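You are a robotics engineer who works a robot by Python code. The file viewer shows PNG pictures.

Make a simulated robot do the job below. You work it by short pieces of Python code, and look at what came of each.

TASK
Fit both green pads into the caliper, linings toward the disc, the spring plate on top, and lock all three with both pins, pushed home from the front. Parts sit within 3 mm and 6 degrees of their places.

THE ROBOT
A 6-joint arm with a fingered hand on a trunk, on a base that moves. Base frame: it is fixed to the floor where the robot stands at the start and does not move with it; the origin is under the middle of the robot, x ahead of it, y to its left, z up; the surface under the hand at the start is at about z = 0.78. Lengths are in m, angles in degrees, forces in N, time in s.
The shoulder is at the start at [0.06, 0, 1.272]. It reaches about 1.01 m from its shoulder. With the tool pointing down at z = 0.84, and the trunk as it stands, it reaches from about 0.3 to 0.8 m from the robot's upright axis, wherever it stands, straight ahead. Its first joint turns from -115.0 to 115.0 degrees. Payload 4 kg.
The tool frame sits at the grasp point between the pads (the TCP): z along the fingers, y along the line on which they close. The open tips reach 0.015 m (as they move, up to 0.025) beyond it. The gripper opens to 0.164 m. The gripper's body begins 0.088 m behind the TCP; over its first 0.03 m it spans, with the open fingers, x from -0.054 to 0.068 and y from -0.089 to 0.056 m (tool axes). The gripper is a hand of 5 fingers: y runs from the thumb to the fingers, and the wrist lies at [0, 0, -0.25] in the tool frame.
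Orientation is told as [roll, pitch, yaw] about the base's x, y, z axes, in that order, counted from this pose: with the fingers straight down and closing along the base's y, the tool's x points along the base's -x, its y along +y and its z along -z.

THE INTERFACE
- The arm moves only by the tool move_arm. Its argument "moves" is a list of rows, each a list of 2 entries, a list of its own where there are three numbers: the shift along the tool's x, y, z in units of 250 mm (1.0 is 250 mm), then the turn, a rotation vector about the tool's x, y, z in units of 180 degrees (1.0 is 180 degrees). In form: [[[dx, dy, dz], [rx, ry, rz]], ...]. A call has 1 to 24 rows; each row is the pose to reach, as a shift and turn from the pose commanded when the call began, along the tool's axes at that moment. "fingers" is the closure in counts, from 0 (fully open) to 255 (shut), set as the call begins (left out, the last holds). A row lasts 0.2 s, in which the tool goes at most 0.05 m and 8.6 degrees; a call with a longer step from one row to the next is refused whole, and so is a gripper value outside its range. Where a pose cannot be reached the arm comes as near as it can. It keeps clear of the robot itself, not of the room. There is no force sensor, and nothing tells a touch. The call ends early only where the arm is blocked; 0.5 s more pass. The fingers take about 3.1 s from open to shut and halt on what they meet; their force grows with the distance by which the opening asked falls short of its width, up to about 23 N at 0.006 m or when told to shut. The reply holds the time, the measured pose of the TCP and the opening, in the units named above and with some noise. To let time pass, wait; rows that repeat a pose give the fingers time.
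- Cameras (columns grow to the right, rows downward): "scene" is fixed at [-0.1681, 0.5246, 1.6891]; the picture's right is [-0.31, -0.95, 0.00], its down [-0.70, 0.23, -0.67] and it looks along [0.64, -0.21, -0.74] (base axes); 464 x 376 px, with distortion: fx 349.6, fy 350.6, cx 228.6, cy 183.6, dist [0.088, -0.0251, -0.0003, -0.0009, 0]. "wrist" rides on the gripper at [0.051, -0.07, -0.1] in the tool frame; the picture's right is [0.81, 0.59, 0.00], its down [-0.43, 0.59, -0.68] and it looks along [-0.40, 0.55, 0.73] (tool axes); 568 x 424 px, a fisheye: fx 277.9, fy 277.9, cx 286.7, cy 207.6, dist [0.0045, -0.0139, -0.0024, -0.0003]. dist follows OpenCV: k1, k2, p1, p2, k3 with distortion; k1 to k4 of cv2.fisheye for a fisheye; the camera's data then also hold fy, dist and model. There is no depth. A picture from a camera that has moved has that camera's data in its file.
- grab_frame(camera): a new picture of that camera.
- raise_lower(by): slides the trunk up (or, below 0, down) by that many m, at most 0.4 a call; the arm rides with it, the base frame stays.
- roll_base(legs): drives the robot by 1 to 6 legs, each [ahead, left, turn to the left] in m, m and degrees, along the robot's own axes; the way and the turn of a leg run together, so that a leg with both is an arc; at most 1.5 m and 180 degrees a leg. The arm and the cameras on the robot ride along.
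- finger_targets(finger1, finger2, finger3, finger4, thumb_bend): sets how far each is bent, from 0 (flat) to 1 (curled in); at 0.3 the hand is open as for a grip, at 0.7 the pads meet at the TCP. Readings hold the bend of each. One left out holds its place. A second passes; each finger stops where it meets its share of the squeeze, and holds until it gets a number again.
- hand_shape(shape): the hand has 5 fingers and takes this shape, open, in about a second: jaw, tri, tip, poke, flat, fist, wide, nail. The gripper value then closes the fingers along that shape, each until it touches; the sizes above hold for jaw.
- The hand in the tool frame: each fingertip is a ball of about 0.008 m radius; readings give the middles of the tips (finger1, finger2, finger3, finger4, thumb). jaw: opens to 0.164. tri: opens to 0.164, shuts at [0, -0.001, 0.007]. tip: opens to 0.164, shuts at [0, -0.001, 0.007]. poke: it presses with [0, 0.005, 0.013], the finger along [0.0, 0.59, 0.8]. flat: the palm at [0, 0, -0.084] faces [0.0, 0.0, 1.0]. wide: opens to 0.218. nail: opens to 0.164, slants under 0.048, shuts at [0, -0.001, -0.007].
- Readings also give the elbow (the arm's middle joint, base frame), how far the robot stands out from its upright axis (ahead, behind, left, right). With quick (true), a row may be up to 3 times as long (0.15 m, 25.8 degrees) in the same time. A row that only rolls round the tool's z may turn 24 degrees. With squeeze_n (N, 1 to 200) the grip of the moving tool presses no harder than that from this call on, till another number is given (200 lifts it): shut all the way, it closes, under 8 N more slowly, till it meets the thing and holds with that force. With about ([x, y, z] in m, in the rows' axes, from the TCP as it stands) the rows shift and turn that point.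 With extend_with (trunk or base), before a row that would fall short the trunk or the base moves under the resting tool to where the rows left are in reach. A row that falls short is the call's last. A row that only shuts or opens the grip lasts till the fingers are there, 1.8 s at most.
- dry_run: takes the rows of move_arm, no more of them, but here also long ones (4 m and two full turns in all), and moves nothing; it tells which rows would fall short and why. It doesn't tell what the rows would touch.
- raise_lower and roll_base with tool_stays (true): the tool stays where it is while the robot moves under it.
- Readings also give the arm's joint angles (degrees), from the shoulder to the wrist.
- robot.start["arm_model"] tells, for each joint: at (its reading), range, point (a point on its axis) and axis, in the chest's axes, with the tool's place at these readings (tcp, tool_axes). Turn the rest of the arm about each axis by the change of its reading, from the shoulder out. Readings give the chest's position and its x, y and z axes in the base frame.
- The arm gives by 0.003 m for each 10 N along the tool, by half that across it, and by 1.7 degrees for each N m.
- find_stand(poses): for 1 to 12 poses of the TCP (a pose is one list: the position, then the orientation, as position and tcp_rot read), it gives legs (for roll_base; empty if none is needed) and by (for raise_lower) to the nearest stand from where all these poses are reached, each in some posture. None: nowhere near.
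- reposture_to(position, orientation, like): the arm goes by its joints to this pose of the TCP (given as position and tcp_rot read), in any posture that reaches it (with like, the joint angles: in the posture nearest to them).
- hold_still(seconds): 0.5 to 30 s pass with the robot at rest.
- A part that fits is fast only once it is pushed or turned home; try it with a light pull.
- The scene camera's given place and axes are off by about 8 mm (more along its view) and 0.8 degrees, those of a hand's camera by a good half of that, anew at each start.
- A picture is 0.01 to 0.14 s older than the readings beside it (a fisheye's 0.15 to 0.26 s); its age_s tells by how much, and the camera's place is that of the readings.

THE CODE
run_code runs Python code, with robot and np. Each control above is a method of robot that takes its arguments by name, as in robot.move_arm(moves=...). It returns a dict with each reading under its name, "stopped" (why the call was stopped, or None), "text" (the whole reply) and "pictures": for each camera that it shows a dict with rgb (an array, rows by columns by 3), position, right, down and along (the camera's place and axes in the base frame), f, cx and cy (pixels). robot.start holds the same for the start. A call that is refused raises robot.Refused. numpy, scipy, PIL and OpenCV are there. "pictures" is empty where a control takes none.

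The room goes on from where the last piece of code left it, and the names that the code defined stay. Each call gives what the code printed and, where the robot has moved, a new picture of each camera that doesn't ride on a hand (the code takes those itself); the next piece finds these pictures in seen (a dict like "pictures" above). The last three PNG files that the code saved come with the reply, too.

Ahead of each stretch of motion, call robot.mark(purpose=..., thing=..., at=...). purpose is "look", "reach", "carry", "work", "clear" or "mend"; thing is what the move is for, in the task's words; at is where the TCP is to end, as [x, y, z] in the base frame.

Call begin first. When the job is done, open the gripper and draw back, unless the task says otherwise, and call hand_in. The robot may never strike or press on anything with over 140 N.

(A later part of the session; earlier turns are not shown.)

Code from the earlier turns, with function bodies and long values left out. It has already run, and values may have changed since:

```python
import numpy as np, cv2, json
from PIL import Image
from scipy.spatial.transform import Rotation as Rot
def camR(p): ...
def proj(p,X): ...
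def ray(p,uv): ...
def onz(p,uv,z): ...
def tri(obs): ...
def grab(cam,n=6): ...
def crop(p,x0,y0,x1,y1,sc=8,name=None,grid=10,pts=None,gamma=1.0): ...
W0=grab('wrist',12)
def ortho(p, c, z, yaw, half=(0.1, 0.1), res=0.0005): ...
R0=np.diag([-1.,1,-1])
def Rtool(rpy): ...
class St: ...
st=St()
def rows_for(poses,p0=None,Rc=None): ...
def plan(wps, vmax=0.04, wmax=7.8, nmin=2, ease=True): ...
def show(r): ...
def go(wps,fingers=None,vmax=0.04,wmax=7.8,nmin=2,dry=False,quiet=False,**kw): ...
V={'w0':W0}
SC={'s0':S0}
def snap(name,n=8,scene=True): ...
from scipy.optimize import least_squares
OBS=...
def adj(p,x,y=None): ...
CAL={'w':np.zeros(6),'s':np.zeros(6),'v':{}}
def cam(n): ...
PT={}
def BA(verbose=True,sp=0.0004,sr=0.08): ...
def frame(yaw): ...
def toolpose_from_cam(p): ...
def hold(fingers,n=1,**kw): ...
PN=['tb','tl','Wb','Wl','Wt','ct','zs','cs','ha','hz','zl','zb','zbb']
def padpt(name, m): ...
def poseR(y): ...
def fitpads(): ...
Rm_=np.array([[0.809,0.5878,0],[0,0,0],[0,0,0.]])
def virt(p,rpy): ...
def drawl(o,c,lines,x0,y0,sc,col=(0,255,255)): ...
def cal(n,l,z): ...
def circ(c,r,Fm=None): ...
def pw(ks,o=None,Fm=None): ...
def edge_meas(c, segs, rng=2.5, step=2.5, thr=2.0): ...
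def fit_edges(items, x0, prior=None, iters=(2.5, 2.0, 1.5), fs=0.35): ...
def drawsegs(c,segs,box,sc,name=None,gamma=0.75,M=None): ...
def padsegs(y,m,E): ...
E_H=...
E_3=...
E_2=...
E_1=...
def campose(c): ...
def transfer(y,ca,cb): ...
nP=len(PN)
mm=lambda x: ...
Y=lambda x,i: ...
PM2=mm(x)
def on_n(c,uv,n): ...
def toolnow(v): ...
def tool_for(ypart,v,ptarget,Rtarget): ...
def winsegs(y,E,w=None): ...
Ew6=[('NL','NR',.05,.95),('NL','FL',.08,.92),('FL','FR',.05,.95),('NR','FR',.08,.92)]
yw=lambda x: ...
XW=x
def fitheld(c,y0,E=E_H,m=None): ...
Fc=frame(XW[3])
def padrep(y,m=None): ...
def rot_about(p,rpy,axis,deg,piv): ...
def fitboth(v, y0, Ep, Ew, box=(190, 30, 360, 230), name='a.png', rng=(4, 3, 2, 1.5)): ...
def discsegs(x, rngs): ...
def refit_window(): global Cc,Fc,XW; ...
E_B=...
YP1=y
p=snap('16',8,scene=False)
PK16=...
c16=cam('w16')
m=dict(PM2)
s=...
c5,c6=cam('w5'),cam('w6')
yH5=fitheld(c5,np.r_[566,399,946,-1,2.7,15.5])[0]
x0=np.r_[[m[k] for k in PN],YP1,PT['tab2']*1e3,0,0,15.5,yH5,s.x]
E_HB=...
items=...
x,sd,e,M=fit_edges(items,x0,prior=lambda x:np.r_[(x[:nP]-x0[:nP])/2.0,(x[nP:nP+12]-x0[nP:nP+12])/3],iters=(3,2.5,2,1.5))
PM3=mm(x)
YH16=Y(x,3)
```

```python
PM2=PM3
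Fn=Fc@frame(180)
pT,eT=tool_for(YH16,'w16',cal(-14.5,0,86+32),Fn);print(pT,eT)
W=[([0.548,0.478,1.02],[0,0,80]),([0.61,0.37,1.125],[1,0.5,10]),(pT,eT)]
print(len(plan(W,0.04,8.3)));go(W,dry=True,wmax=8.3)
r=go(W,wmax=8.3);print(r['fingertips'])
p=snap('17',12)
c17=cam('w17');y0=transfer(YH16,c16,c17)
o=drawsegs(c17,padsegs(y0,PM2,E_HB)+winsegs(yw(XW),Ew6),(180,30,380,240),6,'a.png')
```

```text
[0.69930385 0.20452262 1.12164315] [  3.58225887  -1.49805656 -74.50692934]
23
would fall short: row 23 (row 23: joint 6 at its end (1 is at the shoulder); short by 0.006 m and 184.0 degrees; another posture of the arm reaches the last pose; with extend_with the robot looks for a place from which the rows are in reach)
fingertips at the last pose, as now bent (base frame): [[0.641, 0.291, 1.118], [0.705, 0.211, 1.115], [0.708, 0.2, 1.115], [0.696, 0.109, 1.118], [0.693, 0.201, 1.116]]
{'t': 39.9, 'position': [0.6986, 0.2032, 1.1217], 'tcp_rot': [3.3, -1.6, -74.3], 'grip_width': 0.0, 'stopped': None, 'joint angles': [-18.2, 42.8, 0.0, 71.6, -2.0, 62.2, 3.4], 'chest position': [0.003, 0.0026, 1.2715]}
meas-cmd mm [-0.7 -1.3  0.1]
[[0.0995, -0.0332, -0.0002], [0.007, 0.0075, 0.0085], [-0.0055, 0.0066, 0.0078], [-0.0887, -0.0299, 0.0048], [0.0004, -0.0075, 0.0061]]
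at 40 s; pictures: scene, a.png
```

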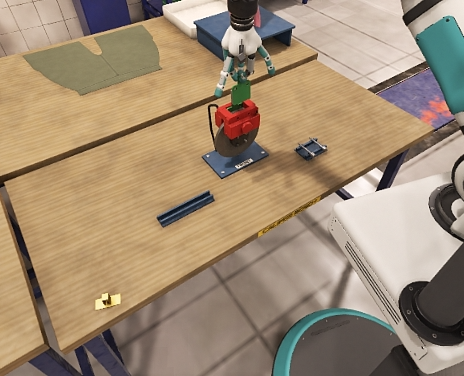

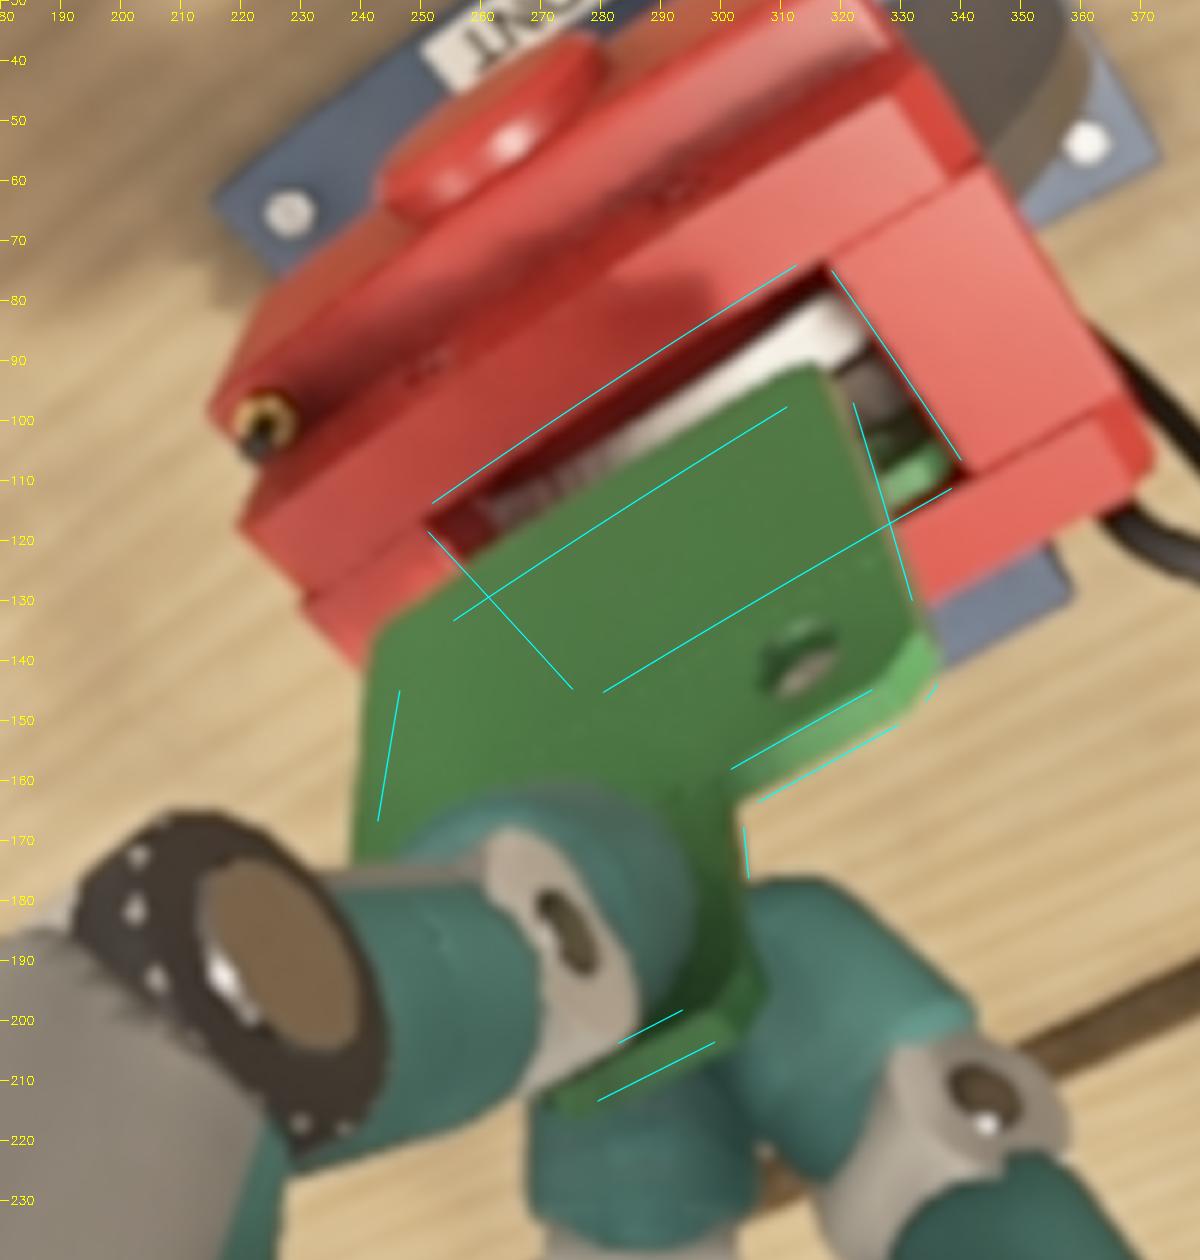

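```python
OBS['winNL']['w17']=(317.3,73.6);OBS['winFL']['w17']=(342.3,109.4);OBS['winNR']['w17']=(250.4,116.3);OBS['boltR']['w17']=(228.2,65.5);OBS['boltFL']['w17']=(361,53.9);OBS['cornerFL']['w17']=(373.8,56.2)
BA(False);refit_window();print(CAL['v']['w17'][:3]*1e3,np.degrees(CAL['v']['w17'][3:]))
def pickpose(c,PK,y0):
    s=least_squares(lambda y:(proj(c,np.array([padpt(n,PM2) for n in PK])@poseR(y).T+y[:3]*1e-3)-np.array(list(PK.values()))).ravel(),y0,loss='soft_l1');print(s.x.round(1),np.abs(s.fun).max().round(1));return s.x
PK17=dict(sl_b_R=(333,135.3),sl_f_R=(337,140.5),su_b_R=(326.5,143.5),su_f_R=(330.5,148.8),tr_f_R=(302.5,163.8),tl_f_R=(308,195),tu_b_R=(299.3,198),tu_f_R=(303,203),h_b_R=(313,139.5),bb_b_R=(316,88),bb_b_L=(242,134.5))
y0=pickpose(cam('w17'),PK17,y0)
YH17,c17=fitboth('w17',y0,E_HB,[('NL','NR',.05,.95),('NL','FL',.08,.92),('NR','FR',.05,.2),('FL','FR',.03,.15)],box=(200,50,360,230),rng=(2,1.5,1.5))
```

```text
wrist [ 0.3 -2.8  0.1] [ 0.23  0.   -0.08] +- [0.6 1.6 1.6] [0.09 0.11 0.1 ] scene [ 2.8 13.2 10.4] [-0.07  0.37 -0.92]
caliper [ 713.43  208.2  1005.48   15.27]
winNL [-19.3  33.   -0.2]
winFL [19.3 33.1  0.1]
winNR [-19.1 -32.9  -0.2]
winFR [ 19.1 -33.2   0.3]
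holeL [-33.9  20.6 -13.7]
holeR [-34.  -21.1 -12.6]
[-0.25366353 -0.19371246  0.06190491] [ 0.02183704 -0.06666764 -0.01857506]
[ 702.2  203.1 1121.1    0.7   -4.8 -165.7] 1.1
window shift [ 0.5 -0.  -0. ] 0.09
[ 700.7  203.3 1122.8    1.3   -4.4 -165.6] [0.5 0.2 0.5 0.2 0.2 0.2] 0.13
top [-13.6  -1.3 117.3]; botbackL [-22.8 -35.1  34.5]; botbackR [-21.9  29.   33.1]; botlinL [ -9.3 -34.4  32.8]; botlinR [-8.4 27.9 31.4]; holeL [-16.5 -22.9  83.9]; holeR [-16.   18.8  83. ];
at 40 s; pictures: a.png
```

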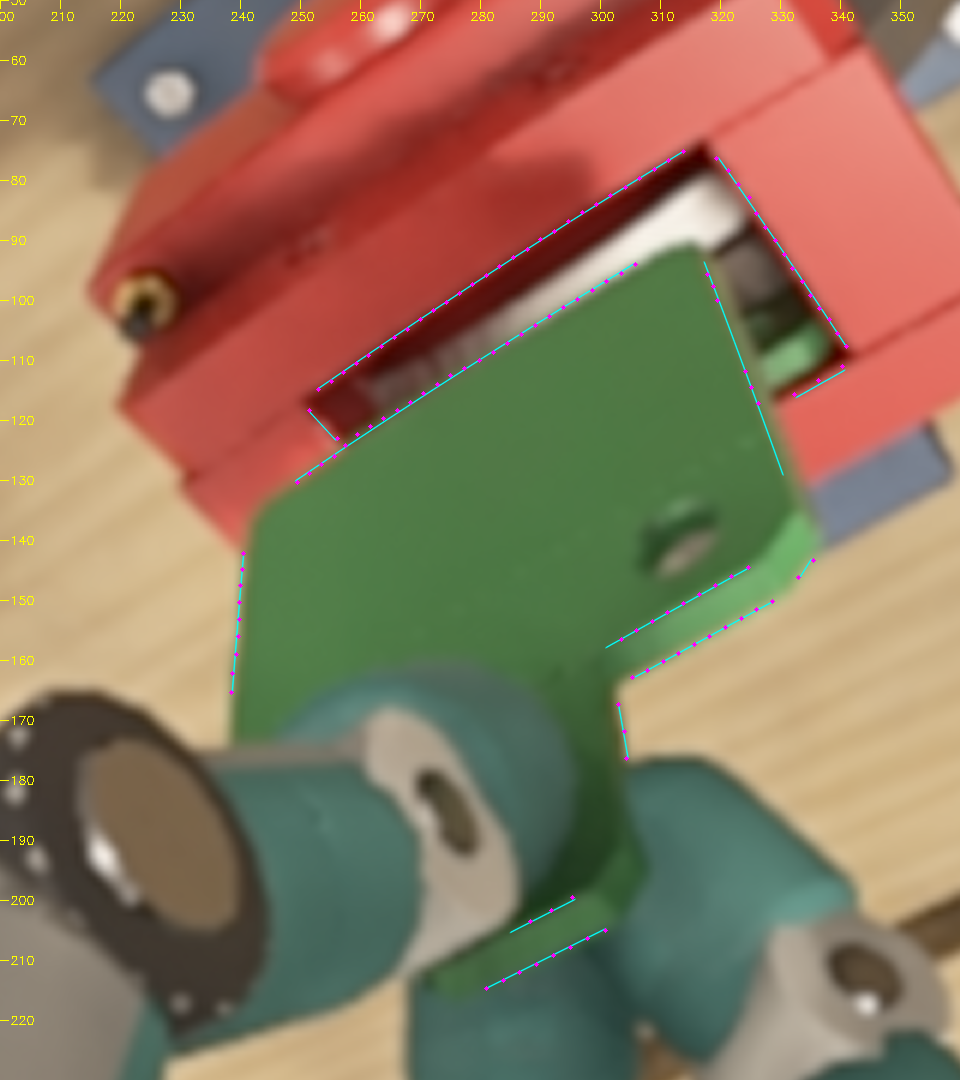

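```python
def delta_move(y,ptarget,Rtarget):
    # rigid move of the commanded pose that takes part pose y to the target
    D=Rtarget@poseR(y).T
    return ptarget+D@(st.p-y[:3]*1e-3),Rot.from_matrix(D@st.R@R0).as_euler('xyz',degrees=True)
Fn=Fc@frame(180)
pT,eT=delta_move(YH17,cal(-12.3,0,86+9),Fn@Rot.from_euler('y',0.5,degrees=True).as_matrix());print(pT,eT)
r=go([(pT,eT)],vmax=0.008,wmax=1.5);print(r['fingertips'])
p=snap('18',12)
c18=cam('w18');y0=transfer(YH17,c17,c18)
E_HB2=[e for e in E_HB if e[0]!='bb_b_R']+[('bb_f_R','sl_f_R',.15,.9)]
YH18,c18=fitboth('w18',y0,E_HB,[('NL','NR',.05,.95),('NL','FL',.08,.92)],box=(200,50,360,230),rng=(4,3,2,1.5))
```

```text
[0.70029271 0.20617678 1.09925984] [  8.55446704  -0.30708377 -73.73892131]
{'t': 41.4, 'position': [0.7005, 0.2052, 1.1], 'tcp_rot': [8.2, -0.4, -74.0], 'grip_width': 0.0, 'stopped': None, 'joint angles': [-17.9, 41.1, 0.0, 78.0, -0.7, 52.5, 2.3], 'chest position': [0.003, 0.0026, 1.2715]}
meas-cmd mm [ 0.2 -1.   0.7]
[[0.0995, -0.0332, -0.0002], [0.0056, 0.0065, 0.0084], [-0.0054, 0.006, 0.0078], [-0.0887, -0.0299, 0.0048], [0.0004, -0.0075, 0.0061]]
window shift [ 0.1  1.2 -0. ] 0.09
[ 697.1  205.3 1104.5   -2.2    2.  -165.8] [0.5 0.2 0.5 0.3 0.2 0.2] 0.14
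top [-16.5   1.5  99.1]; botbackL [-16.4 -27.4  13.9]; botbackR [-15.3  36.7  16.3]; botlinL [ -2.8 -26.7  13.7]; botlinR [-1.7 35.6 16.1]; holeL [-15.7 -18.   64.3]; holeR [-15.   23.6  65.9];
at 41 s; pictures: scene, a.png
```

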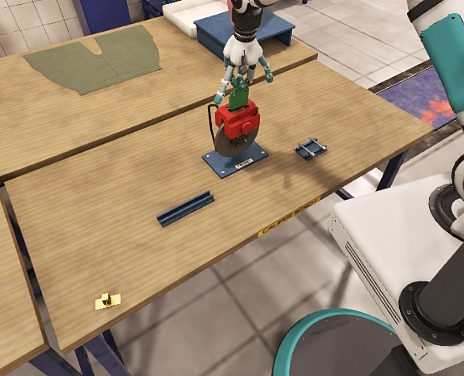

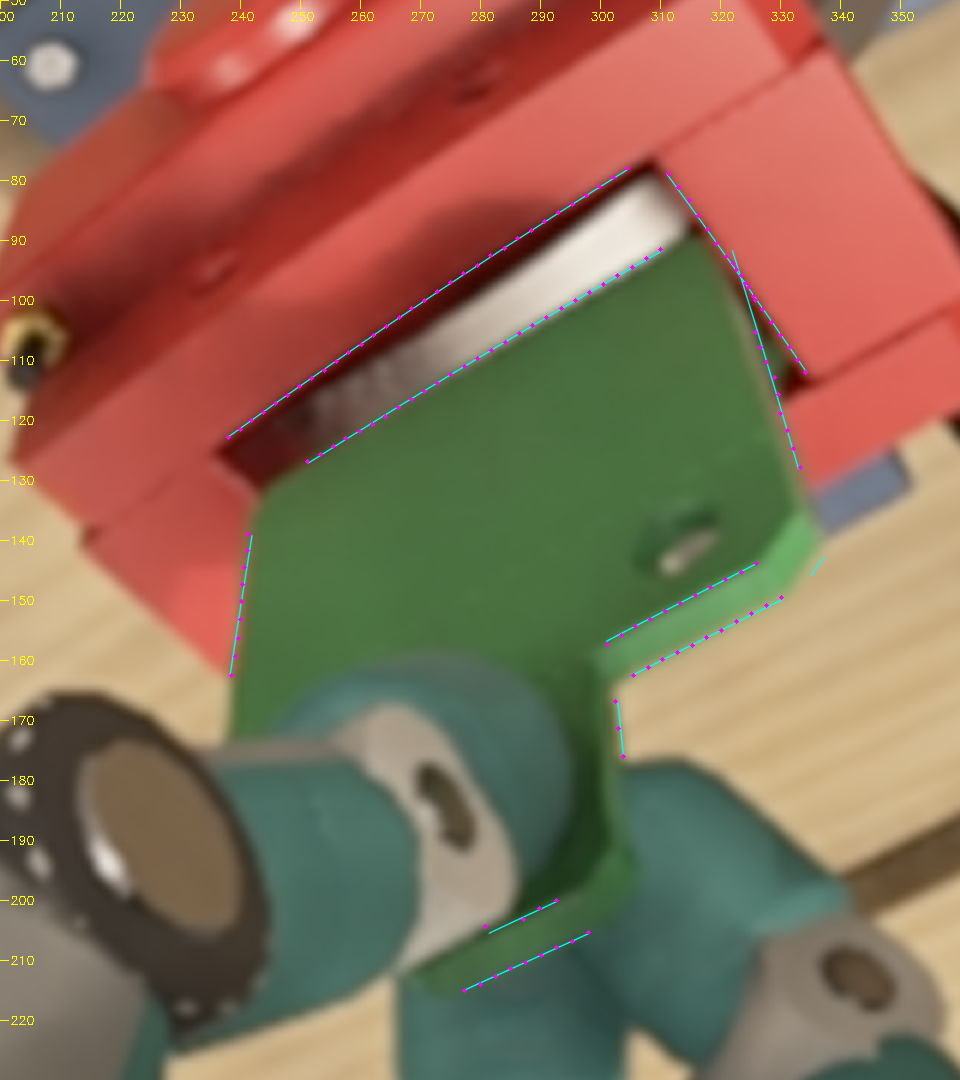

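```python
a=crop(V['w18'],295,70,345,170,11,gamma=0.75);b=crop(V['w17'],295,70,345,170,11,gamma=0.75)
Image.fromarray(np.hstack([a,b])).save('a.png')
crop(SC['s18'],210,65,265,125,16,'b.png')
```

```text
at 41 s; pictures: a.png, b.png
```

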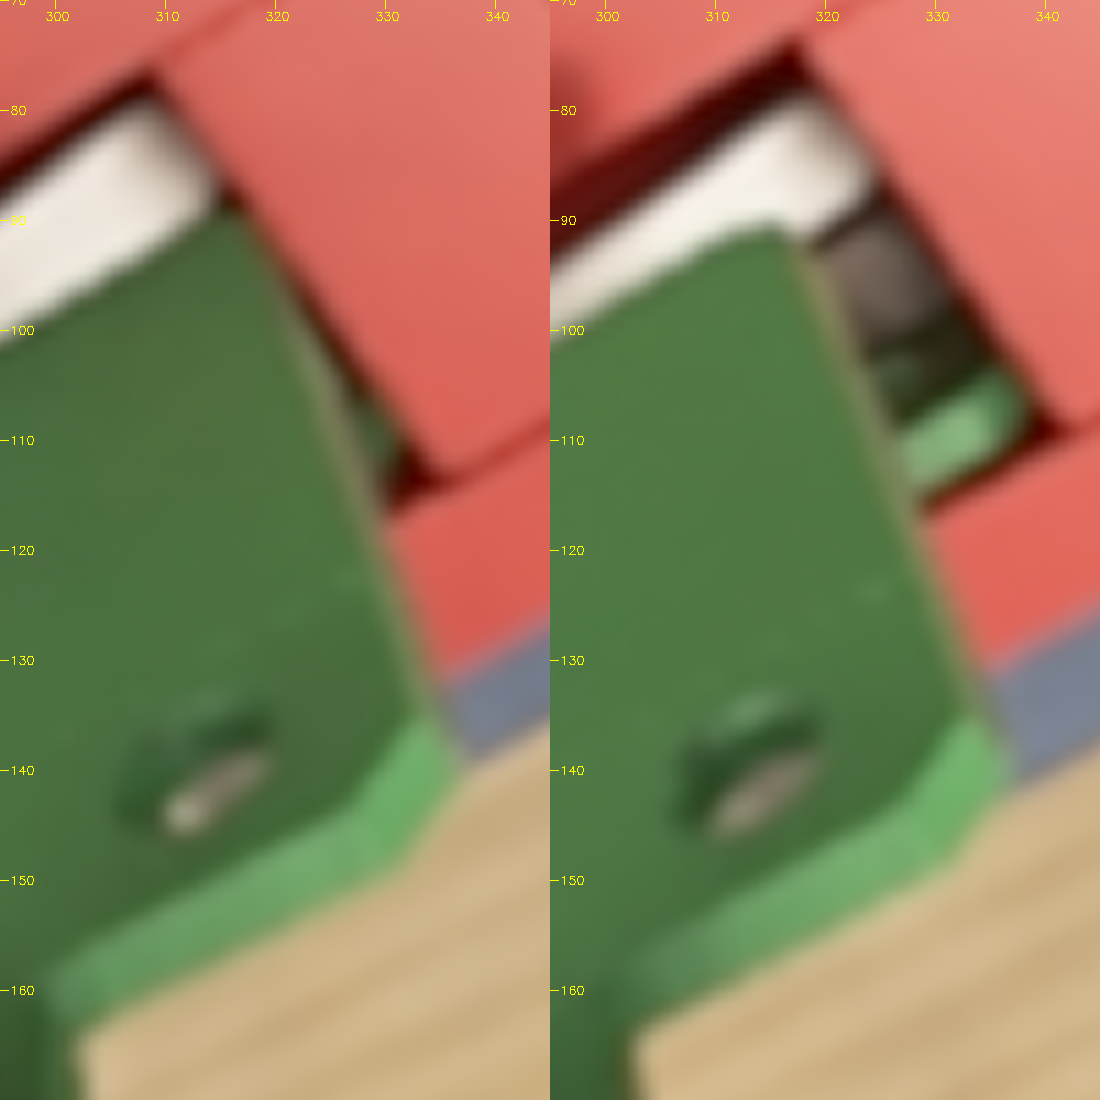

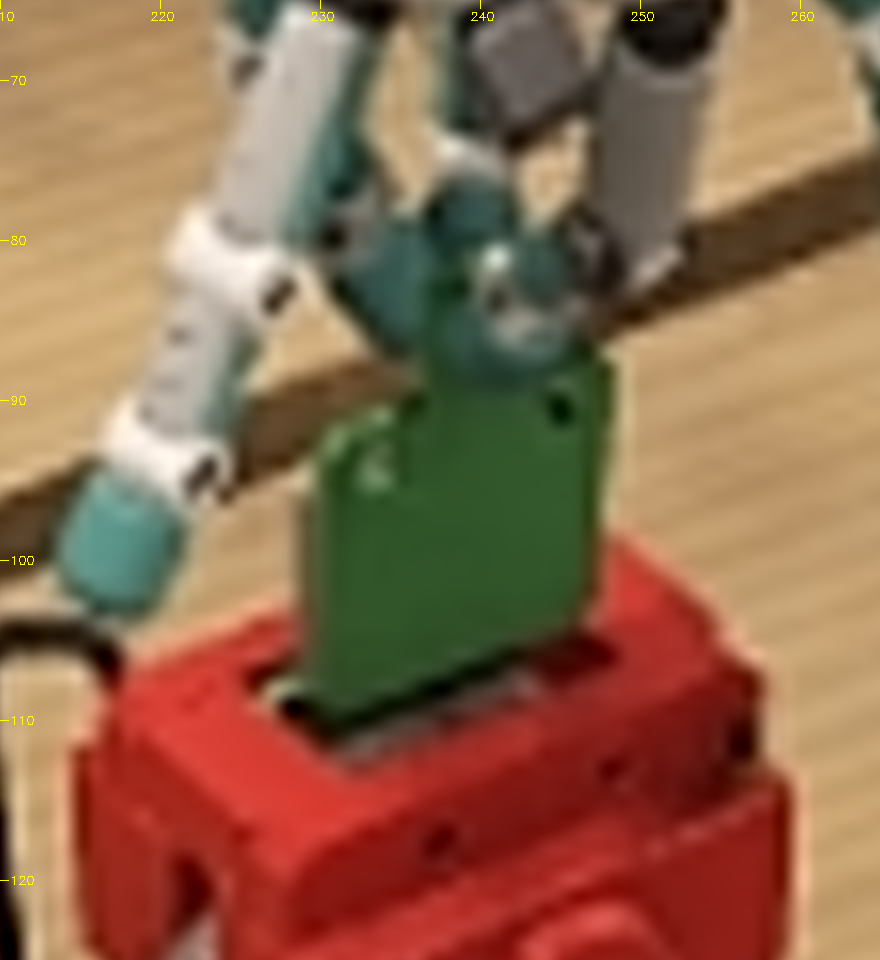

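```python
E_HB2=[e for e in E_HB if e[0]!='bb_b_R']+[('lb_f_R','lt_f_R',.1,.9),('sl_b_R','su_b_R',.25,.75)]
for v,ys in(('w16',YH16),('w17',YH17),('w18',transfer(YH17,c17,c18))):
    c={'w16':c16,'w17':c17,'w18':c18}[v]
    y,sd,e,M=fit_edges([(c,lambda y:padsegs(y,PM2,E_HB2))],ys,iters=(3,2.5,2,1.5));print(v,y.round(1),sd.round(1),round(e,2));padrep(y)
YH18=y
drawsegs(c18,padsegs(y,PM2,E_HB2+[('bb_f_R','sl_f_R',0,1),('bb_b_R','sl_b_R',0,1)]),(220,70,350,225),7,'a.png',M=M[0])
E_all=[('bb_b_L','bb_b_R',0,1),('bb_b_L','sl_b_L',0,1),('bb_b_R','sl_b_R',0,1),('lb_f_R','lt_f_R',0,1),('su_f_R','tr_f_R',0,1)]
R=poseR(y);hs=[(R@padpt(n,PM2)+y[:3]*1e-3) for n in('h_b_L','h_b_R')]
o=drawsegs(cam('s18'),padsegs(y,PM2,E_all)+winsegs(yw(XW),Ew6),(210,65,265,125),16);drawl(o,cam('s18'),[circ(h,.0035) for h in hs+[PT['holeL'],PT['holeR']]],210,65,16);Image.fromarray(o).save('b.png')
```

```text
w16 [539.5 490.1 936.9  -1.8  -4.   15.6] [0.4 0.2 0.5 0.2 0.2 0.2] 0.11
top [-93.6 317.8 -68.6]; botbackL [ -85.6  347.2 -153.2]; botbackR [ -85.4  283.1 -151.2]; botlinL [ -99.1  346.2 -154.7]; botlinR [ -98.9  283.9 -152.8]; holeL [ -91.3  337.6 -103.1]; holeR [ -91.1  295.9 -101.8]; 
w17 [ 701.5  203.1 1122.     1.4   -4.7 -165.6] [0.5 0.2 0.5 0.2 0.2 0.2] 0.17
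top [-12.9  -1.7 116.5]; botbackL [-22.4 -35.7  33.8]; botbackR [-21.6  28.4  32.2]; botlinL [ -8.9 -35.   32. ]; botlinR [-8.1 27.3 30.5]; holeL [-16.  -23.3  83.1]; holeR [-15.4  18.3  82.1]; 
w18 [ 702.3  204.8 1099.8   -1.1    0.3 -165.7] [0.5 0.2 0.5 0.2 0.2 0.2] 0.17
top [-11.6  -0.3  94.3]; botbackL [-13.9 -30.8   9.7]; botbackR [-12.9  33.3  10.9]; botlinL [ -0.4 -30.1   9.1]; botlinR [ 0.7 32.2 10.3]; holeL [-11.8 -20.6  59.9]; holeR [-11.1  21.1  60.7];
at 41 s; pictures: a.png, b.png
```

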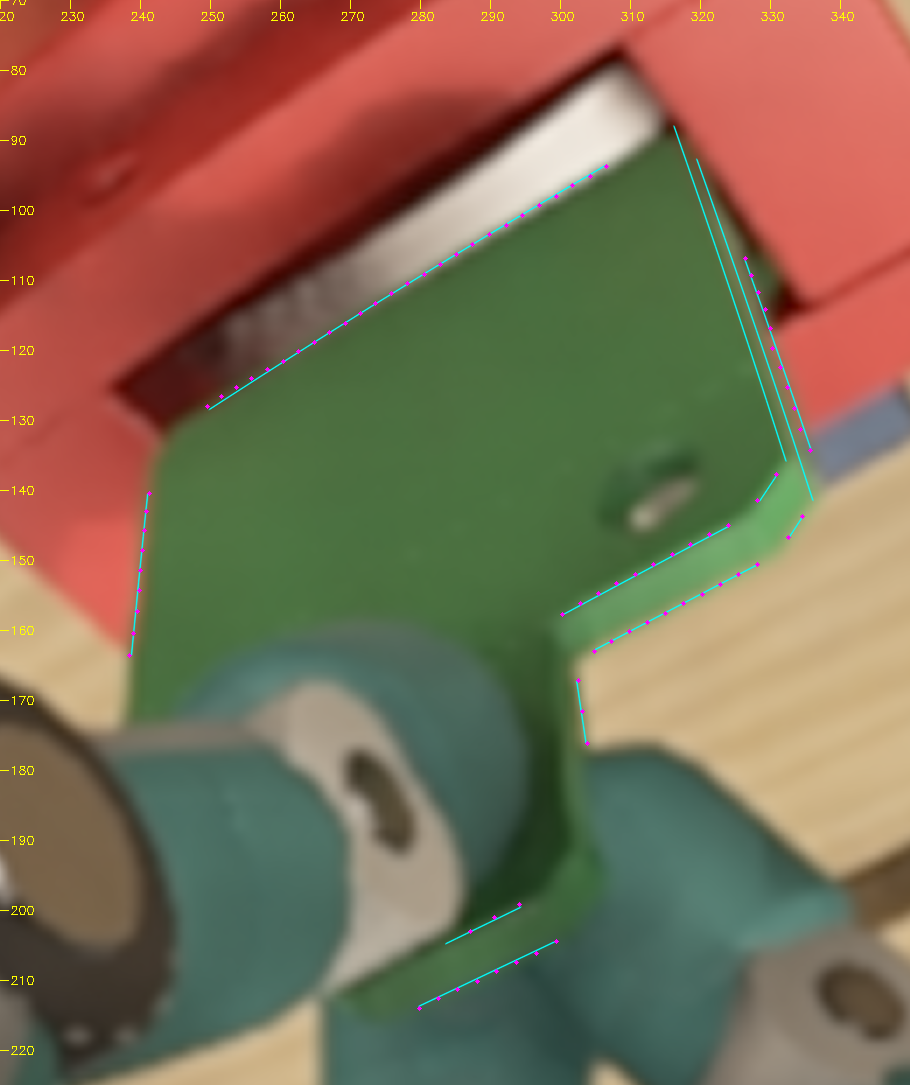

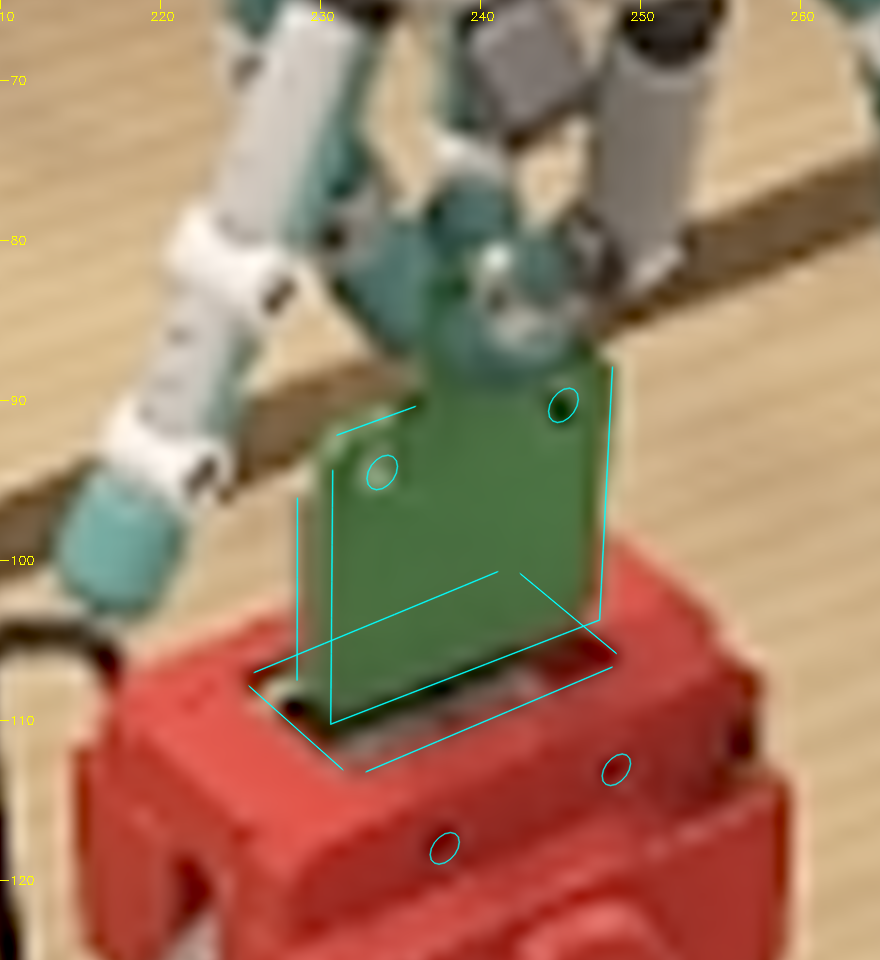

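```python
Rp=Fn@Rot.from_euler('y',-1.3,degrees=True).as_matrix()
pA,eA=delta_move(YH18,cal(-12.4,-0.2,86+3.5),Rp);pB,eB=delta_move(YH18,cal(-13.2,-0.2,86-12),Rp)
r=go([(pA,eA),(pB,eB)],vmax=0.005,wmax=1.2);print(r['fingertips'])
p=snap('19',12)
y0=np.r_[cal(-13.2,-0.2,86-12)*1e3,0,-1.3,XW[3]-180]
E_HB3=[e for e in E_HB2 if e[:2]!=('bb_b_L','bb_b_R') and e[:2]!=('bb_b_L','sl_b_L')]+[('bb_b_L','sl_b_L',.3,.6)]
YH19,c19=fitboth('w19',y0,E_HB3,[('NL','NR',.05,.95),('NL','FL',.08,.92)],box=(200,50,360,230),rng=(3,2,1.5))
```

```text
{'t': 43.3, 'position': [0.699, 0.204, 1.0796], 'tcp_rot': [6.8, -1.3, -73.1], 'grip_width': 0.0, 'stopped': None, 'joint angles': [-18.2, 43.2, 0.0, 77.4, -1.7, 52.4, 2.0], 'chest position': [0.0029, 0.0026, 1.2715]}
meas-cmd mm [ 0.3 -1.9  0.6]
[[0.0995, -0.0332, -0.0002], [0.0054, 0.007, 0.0072], [-0.0054, 0.006, 0.0078], [-0.0887, -0.0299, 0.0048], [-0.0006, -0.008, 0.0064]]
window shift [-0.9  0.6 -0. ] 0.11
[ 696.6  204.8 1083.9    0.8    2.1 -165.3] [1.1 0.3 1.  0.4 0.8 0.3] 0.17
top [-17.1   1.2  78.5]; botbackL [-16.6 -32.1  -5.1]; botbackR [-15.9  32.   -6. ]; botlinL [ -3.  -31.3  -5.3]; botlinR [-2.3 31.  -6.2]; holeL [-16.1 -20.2  44.8]; holeR [-15.6  21.5  44.2];
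at 43 s; pictures: scene, a.png
```

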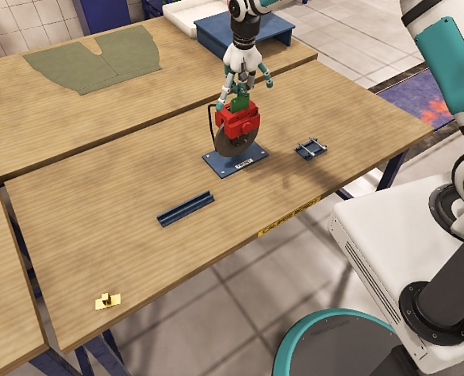

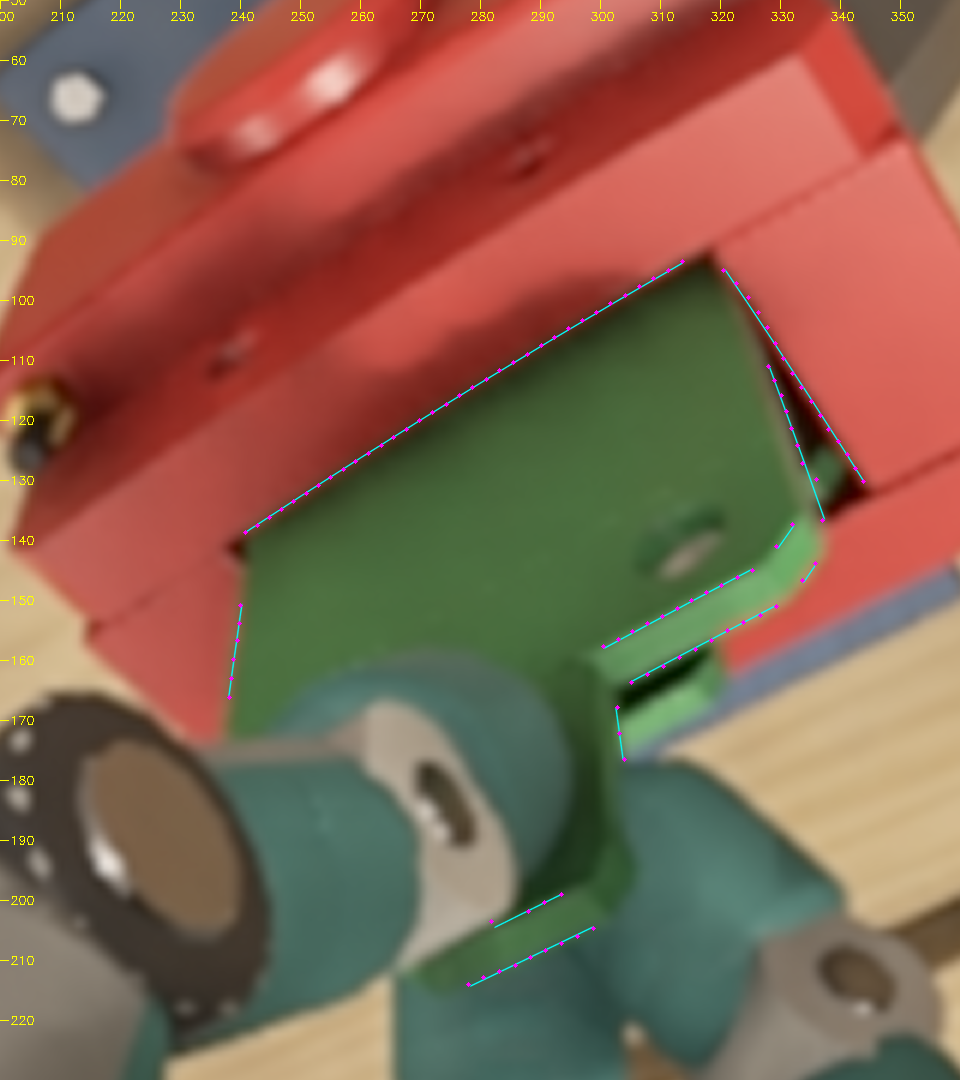

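```python
def fit_grip(c,yref,cref,E,s=0.3):
    y0=transfer(yref,cref,c);g=np.array([0,0,-11.]);g0=y0[:3]+poseR(y0)@g
    y,sd,e,M=fit_edges([(c,lambda y:padsegs(y,PM2,E))],y0,prior=lambda y:(y[:3]+poseR(y)@g-g0)/s*np.array([1,1,4]),iters=(3,2,1.5));print(y.round(1),sd.round(1),round(e,2));padrep(y);return y,M
YH19,M=fit_grip(c19,YH18,c18,E_HB3)
y=YH19;R=poseR(y);hs=[(R@padpt(n,PM2)+y[:3]*1e-3) for n in('h_b_L','h_b_R')]
o=drawsegs(cam('s19'),padsegs(y,PM2,E_all)+winsegs(yw(XW),Ew6),(210,65,265,125),16);drawl(o,cam('s19'),[circ(h,.0035) for h in hs+[PT['holeL'],PT['holeR']]],210,65,16);Image.fromarray(o).save('b.png')
```

```text
[ 700.3  204.2 1080.7   -0.5   -0.8 -165.5] [0.1 0.2 0.  0.2 0.3 0.3] 0.2
top [-13.7  -0.4  75.2]; botbackL [-17.5 -31.7  -9. ]; botbackR [-16.6  32.4  -8.5]; botlinL [ -3.9 -31.   -9.9]; botlinR [-3.  31.4 -9.3]; holeL [-14.5 -20.9  41. ]; holeR [-13.9  20.8  41.4];
at 43 s; pictures: b.png
```

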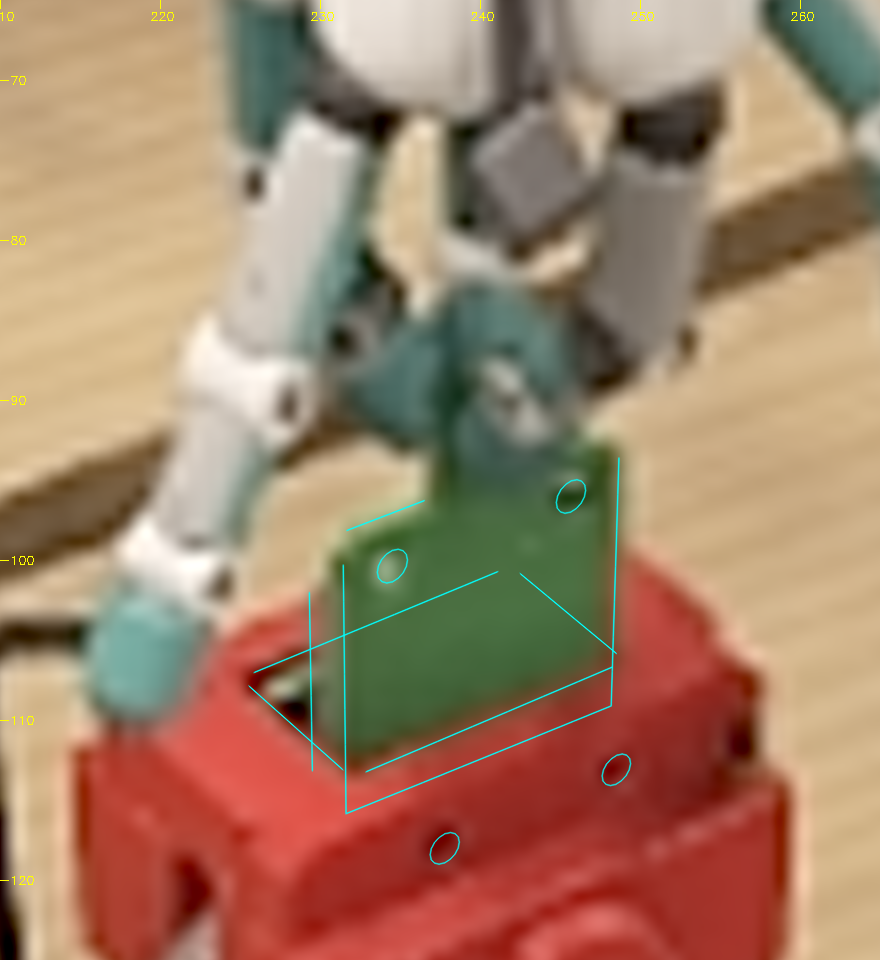

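```python
piv=YH19[:3]*1e-3+poseR(YH19)@np.array([0,0,-0.011])
pA,eA=rot_about(st.p,st.rpy,Fc[:,1],2.2,piv);pA,eA=rot_about(pA,eA,[0,0,1],0.6,piv);pA=pA+Fc@np.array([-2.4,0.2,-9])*1e-3
pB=pA+[0,0,-0.016];print(eA)
r=go([(pA,eA),(pB,eA)],vmax=0.004,wmax=1.0);print(r['fingertips'])
p=snap('20',12)
def wincam(v,Ew):
    c=cam(v);x,sd,e,Mw=fit_edges([(c,lambda x:winsegs(np.r_[XW[:3]+x[:3],0,0,XW[3]],Ew))],np.zeros(3),prior=lambda x:x/np.array([1,1,0.25]))
    print('window shift',(Fc.T@x).round(1),round(e,2));c['position']=c['position']-x*1e-3;return c
c20=wincam('w20',[('NL','NR',.05,.8),('NL','FL',.15,.92)])
YH20,M=fit_grip(c20,YH19,c19,[e for e in E_HB3 if e[:2]!=('bb_b_L','sl_b_L') and e[0]!='lb_f_R']+[('lb_f_R','lt_f_R',.7,.95)])
drawsegs(c20,padsegs(YH20,PM2,E_HB3)+winsegs(yw(XW),Ew6),(200,60,370,240),6,'a.png',M=M[0])
```

```text
[  4.74137031  -1.2254672  -72.09181427]
{'t': 45.4, 'position': [0.6966, 0.2041, 1.0554], 'tcp_rot': [4.6, -1.2, -72.0], 'grip_width': 0.0, 'stopped': None, 'joint angles': [-18.1, 46.3, 0.0, 75.9, -1.5, 53.1, 1.0], 'chest position': [0.003, 0.0027, 1.2715]}
meas-cmd mm [-0.1 -1.4  1.4]
[[0.0995, -0.0332, -0.0002], [0.0054, 0.007, 0.0072], [-0.0062, 0.0062, 0.0082], [-0.0887, -0.0299, 0.0048], [-0.0006, -0.008, 0.0064]]
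window shift [-0.6 -0.1 -0. ] 0.07
[ 697.8  203.3 1054.8   -1.8    1.4 -162.3] [0.1 0.3 0.  0.8 0.6 0.7] 0.28
top [-16.3  -0.6  49.3]; botbackL [-15.1 -30.  -35.7]; botbackR [-18.   34.1 -33.7]; botlinL [ -1.6 -28.5 -36. ]; botlinR [ -4.3  33.8 -34. ]; holeL [-14.6 -20.3  14.7]; holeR [-16.5  21.3  16. ];
at 45 s; pictures: scene, a.png
```

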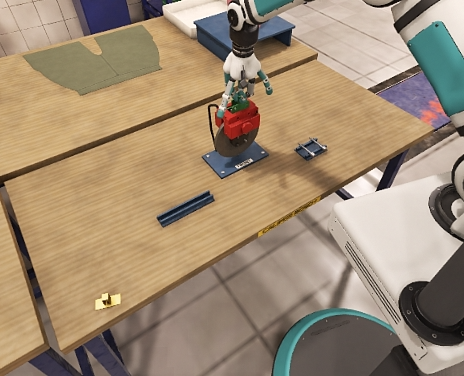

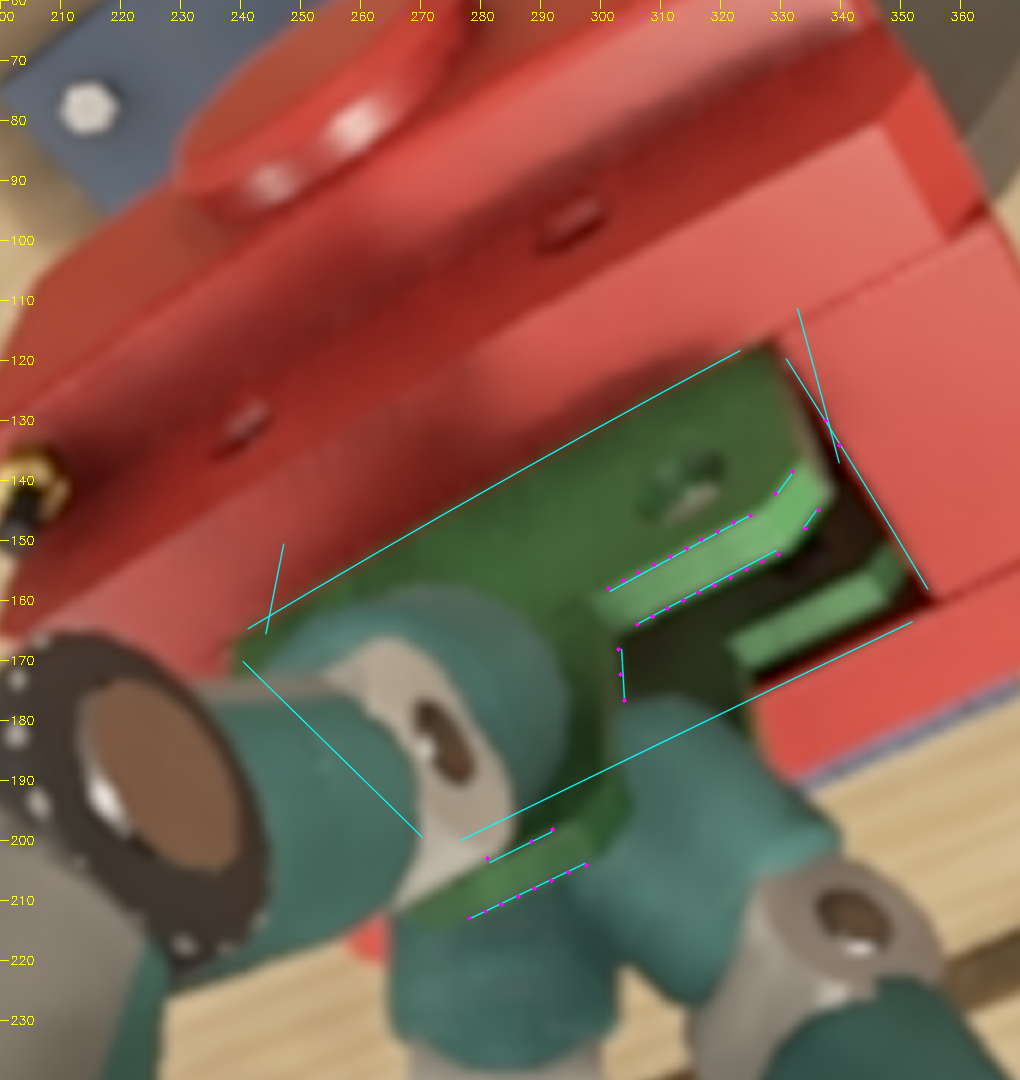

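```python
CT=adj(dict(W0,position=np.array([0.0509,-0.07,-0.1]),right=Rm_[0],down=Rm_[1],along=Rm_[2]),CAL['w'])
def onplane(c,uv,N,d):
    r=ray(c,uv);o=np.array(c['position']);t=(d-o@N)/(r@N);return o+r*t[:,None]
def radial(az):
    a=np.radians(az);return np.array([np.sin(a),np.cos(a),0]),np.array([np.cos(a),-np.sin(a),0])
u,N=radial(36)
for nm,uv in dict(dip=(342,212),pip=(387,272),dip_open=(374.5,221.5)).items():
    X=onplane(CT,[uv],N,0.008)[0];print(nm,round(X@u*1e3,1),round(X[2]*1e3,1))
u,N=radial(180)
for nm,uv in dict(dip=(274,184),pip=(225,190),dip36=(245,155),pip36=(184,153),dipopen=(144,57.5),pipopen=(124,124)).items():
    X=onplane(CT,[uv],N,-0.009)[0];print('thumb',nm,round(X@u*1e3,1),round(X[2]*1e3,1))
u,N=radial(108)
for nm,uv in dict(dip01=(466,36),pip01=(465,119),dip16=(445,44),pip16=(447,124),dip3=(426,57),pip3=(449,124)).items():
    X=onplane(CT,[uv],N,0.008)[0];print('f1',nm,round(X@u*1e3,1),round(X[2]*1e3,1))
```

```text
dip 24.8 -5.9
pip 41.7 -36.7
dip_open 42.7 -6.9
thumb dip 20.3 -12.7
thumb pip 41.8 -37.5
thumb dip36 37.4 -13.2
thumb pip36 57.9 -37.7
thumb dipopen 86.7 -15.8
thumb pipopen 74.8 -45.6
f1 dip01 100.4 -22.0
f1 pip01 78.8 -47.7
f1 dip16 94.3 -16.3
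f1 pip16 74.8 -44.6
f1 dip3 86.7 -13.4
f1 pip3 75.1 -45.1
at 45 s; pictures: none, as the robot has not moved
```

```python
r=go([(st.p+Fc@np.array([0,0.3,-25.5])*1e-3,st.rpy)],vmax=0.007);print(r['fingertips'])
p=snap('21',8,scene=False)
robot.mark(purpose='clear',thing='green pad',at=[0.692,0.21,1.085])
r=hold(230)
p=snap('22',8)
Image.fromarray(np.hstack([crop(V['w21'],230,90,380,250,4.5,gamma=0.75),crop(V['w22'],230,90,380,250,4.5,gamma=0.75)])).save('a.png')
```

```text
{'t': 46.9, 'position': [0.6976, 0.204, 1.029], 'tcp_rot': [4.6, -1.2, -72.0], 'grip_width': 0.0, 'stopped': None, 'joint angles': [-18.1, 48.3, 0.0, 76.1, -1.5, 50.7, 1.1], 'chest position': [0.0032, 0.0028, 1.2715]}
meas-cmd mm [ 1.  -1.8  0.5]
[[0.0995, -0.0332, -0.0002], [0.0054, 0.007, 0.0072], [-0.0062, 0.0062, 0.0082], [-0.0887, -0.0299, 0.0048], [0.0002, -0.0077, 0.0064]]
{'t': 48.4, 'position': [0.6974, 0.2043, 1.029], 'tcp_rot': [4.8, -1.2, -72.2], 'grip_width': 0.0158, 'stopped': None, 'joint angles': [-18.2, 48.4, 0.0, 76.0, -1.5, 50.8, 1.2], 'chest position': [0.0028, 0.0026, 1.2715]}
[[0.112, -0.0358, -0.0105], [0.0106, 0.0132, 0.0074], [-0.0098, 0.0126, 0.0074], [-0.1085, -0.036, -0.0087], [0.0002, -0.0165, 0.007]] [0.0, 0.66, 0.66, 0.09, 0.66]
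at 48 s; pictures: scene, a.png
```

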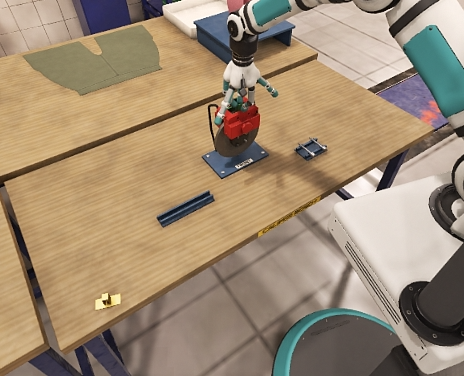

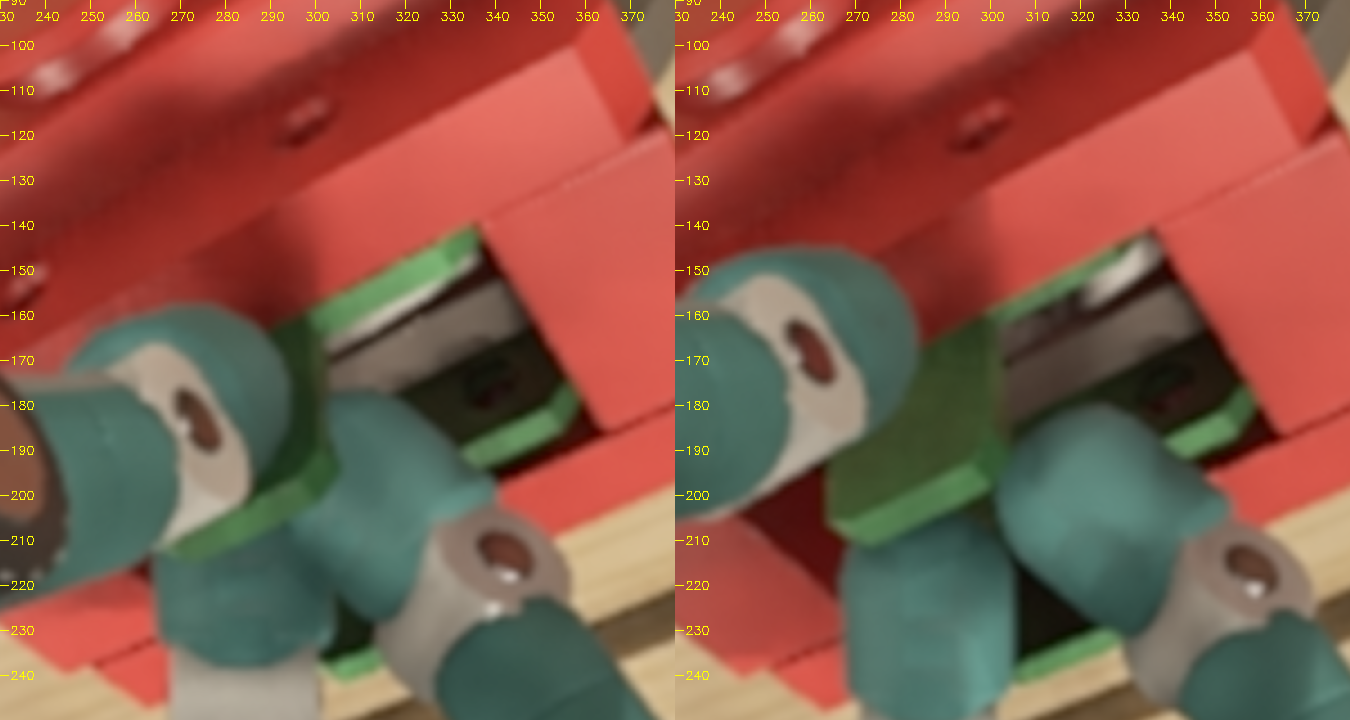

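```python
r=go([(st.p+np.array([-0.001,0,0.03]),[4,-1,-72]),([0.69,0.225,1.10],[0,0,-45])],vmax=0.025,wmax=7)
p=snap('23',12)
crop(V['w23'],150,20,400,240,5,'b.png',gamma=0.7)
print(r['text'])
```

```text
{'t': 50.4, 'position': [0.6908, 0.2231, 1.1013], 'tcp_rot': [-0.2, 0.2, -45.2], 'grip_width': 0.0155, 'stopped': None, 'joint angles': [-19.5, 46.5, 0.0, 68.3, 0.0, 65.3, -25.5], 'chest position': [0.0026, 0.0026, 1.2715]}
meas-cmd mm [ 0.8 -1.9  1.3]
t: 50.4
position: [0.6908, 0.2231, 1.1013]
tcp_rot: [-0.2, 0.2, -45.2]
grip_width: 0.0155
shape: tri
bend: [0.0, 0.66, 0.66, 0.0, 0.66]
fingertips: [[0.1122, -0.0365, -0.0104], [0.0092, 0.0129, 0.0075], [-0.0098, 0.0126, 0.0074], [-0.1133, -0.0365, -0.0118], [0.0002, -0.0165, 0.007]]
joint angles: [-19.5, 46.5, 0.0, 68.3, 0.0, 65.3, -25.5]
elbow: [0.3279, 0.095, 1.4849]
joints allow a turn about the tool's z of: [190.0, -140.0]
trunk travel left (down, up): [-0.8, 0.19]
robot x, y, heading: [0.0008, 0.0013, 0.1]
stands out: [0.756, 0.308, 0.308, 0.308]
chest position: [0.0026, 0.0026, 1.2715]
chest axes: [[1.0, 0.0, -0.0019], [0.0, 1.0, -0.0016], [0.0019, 0.0016, 1.0]]
at 50 s; pictures: scene, b.png
```

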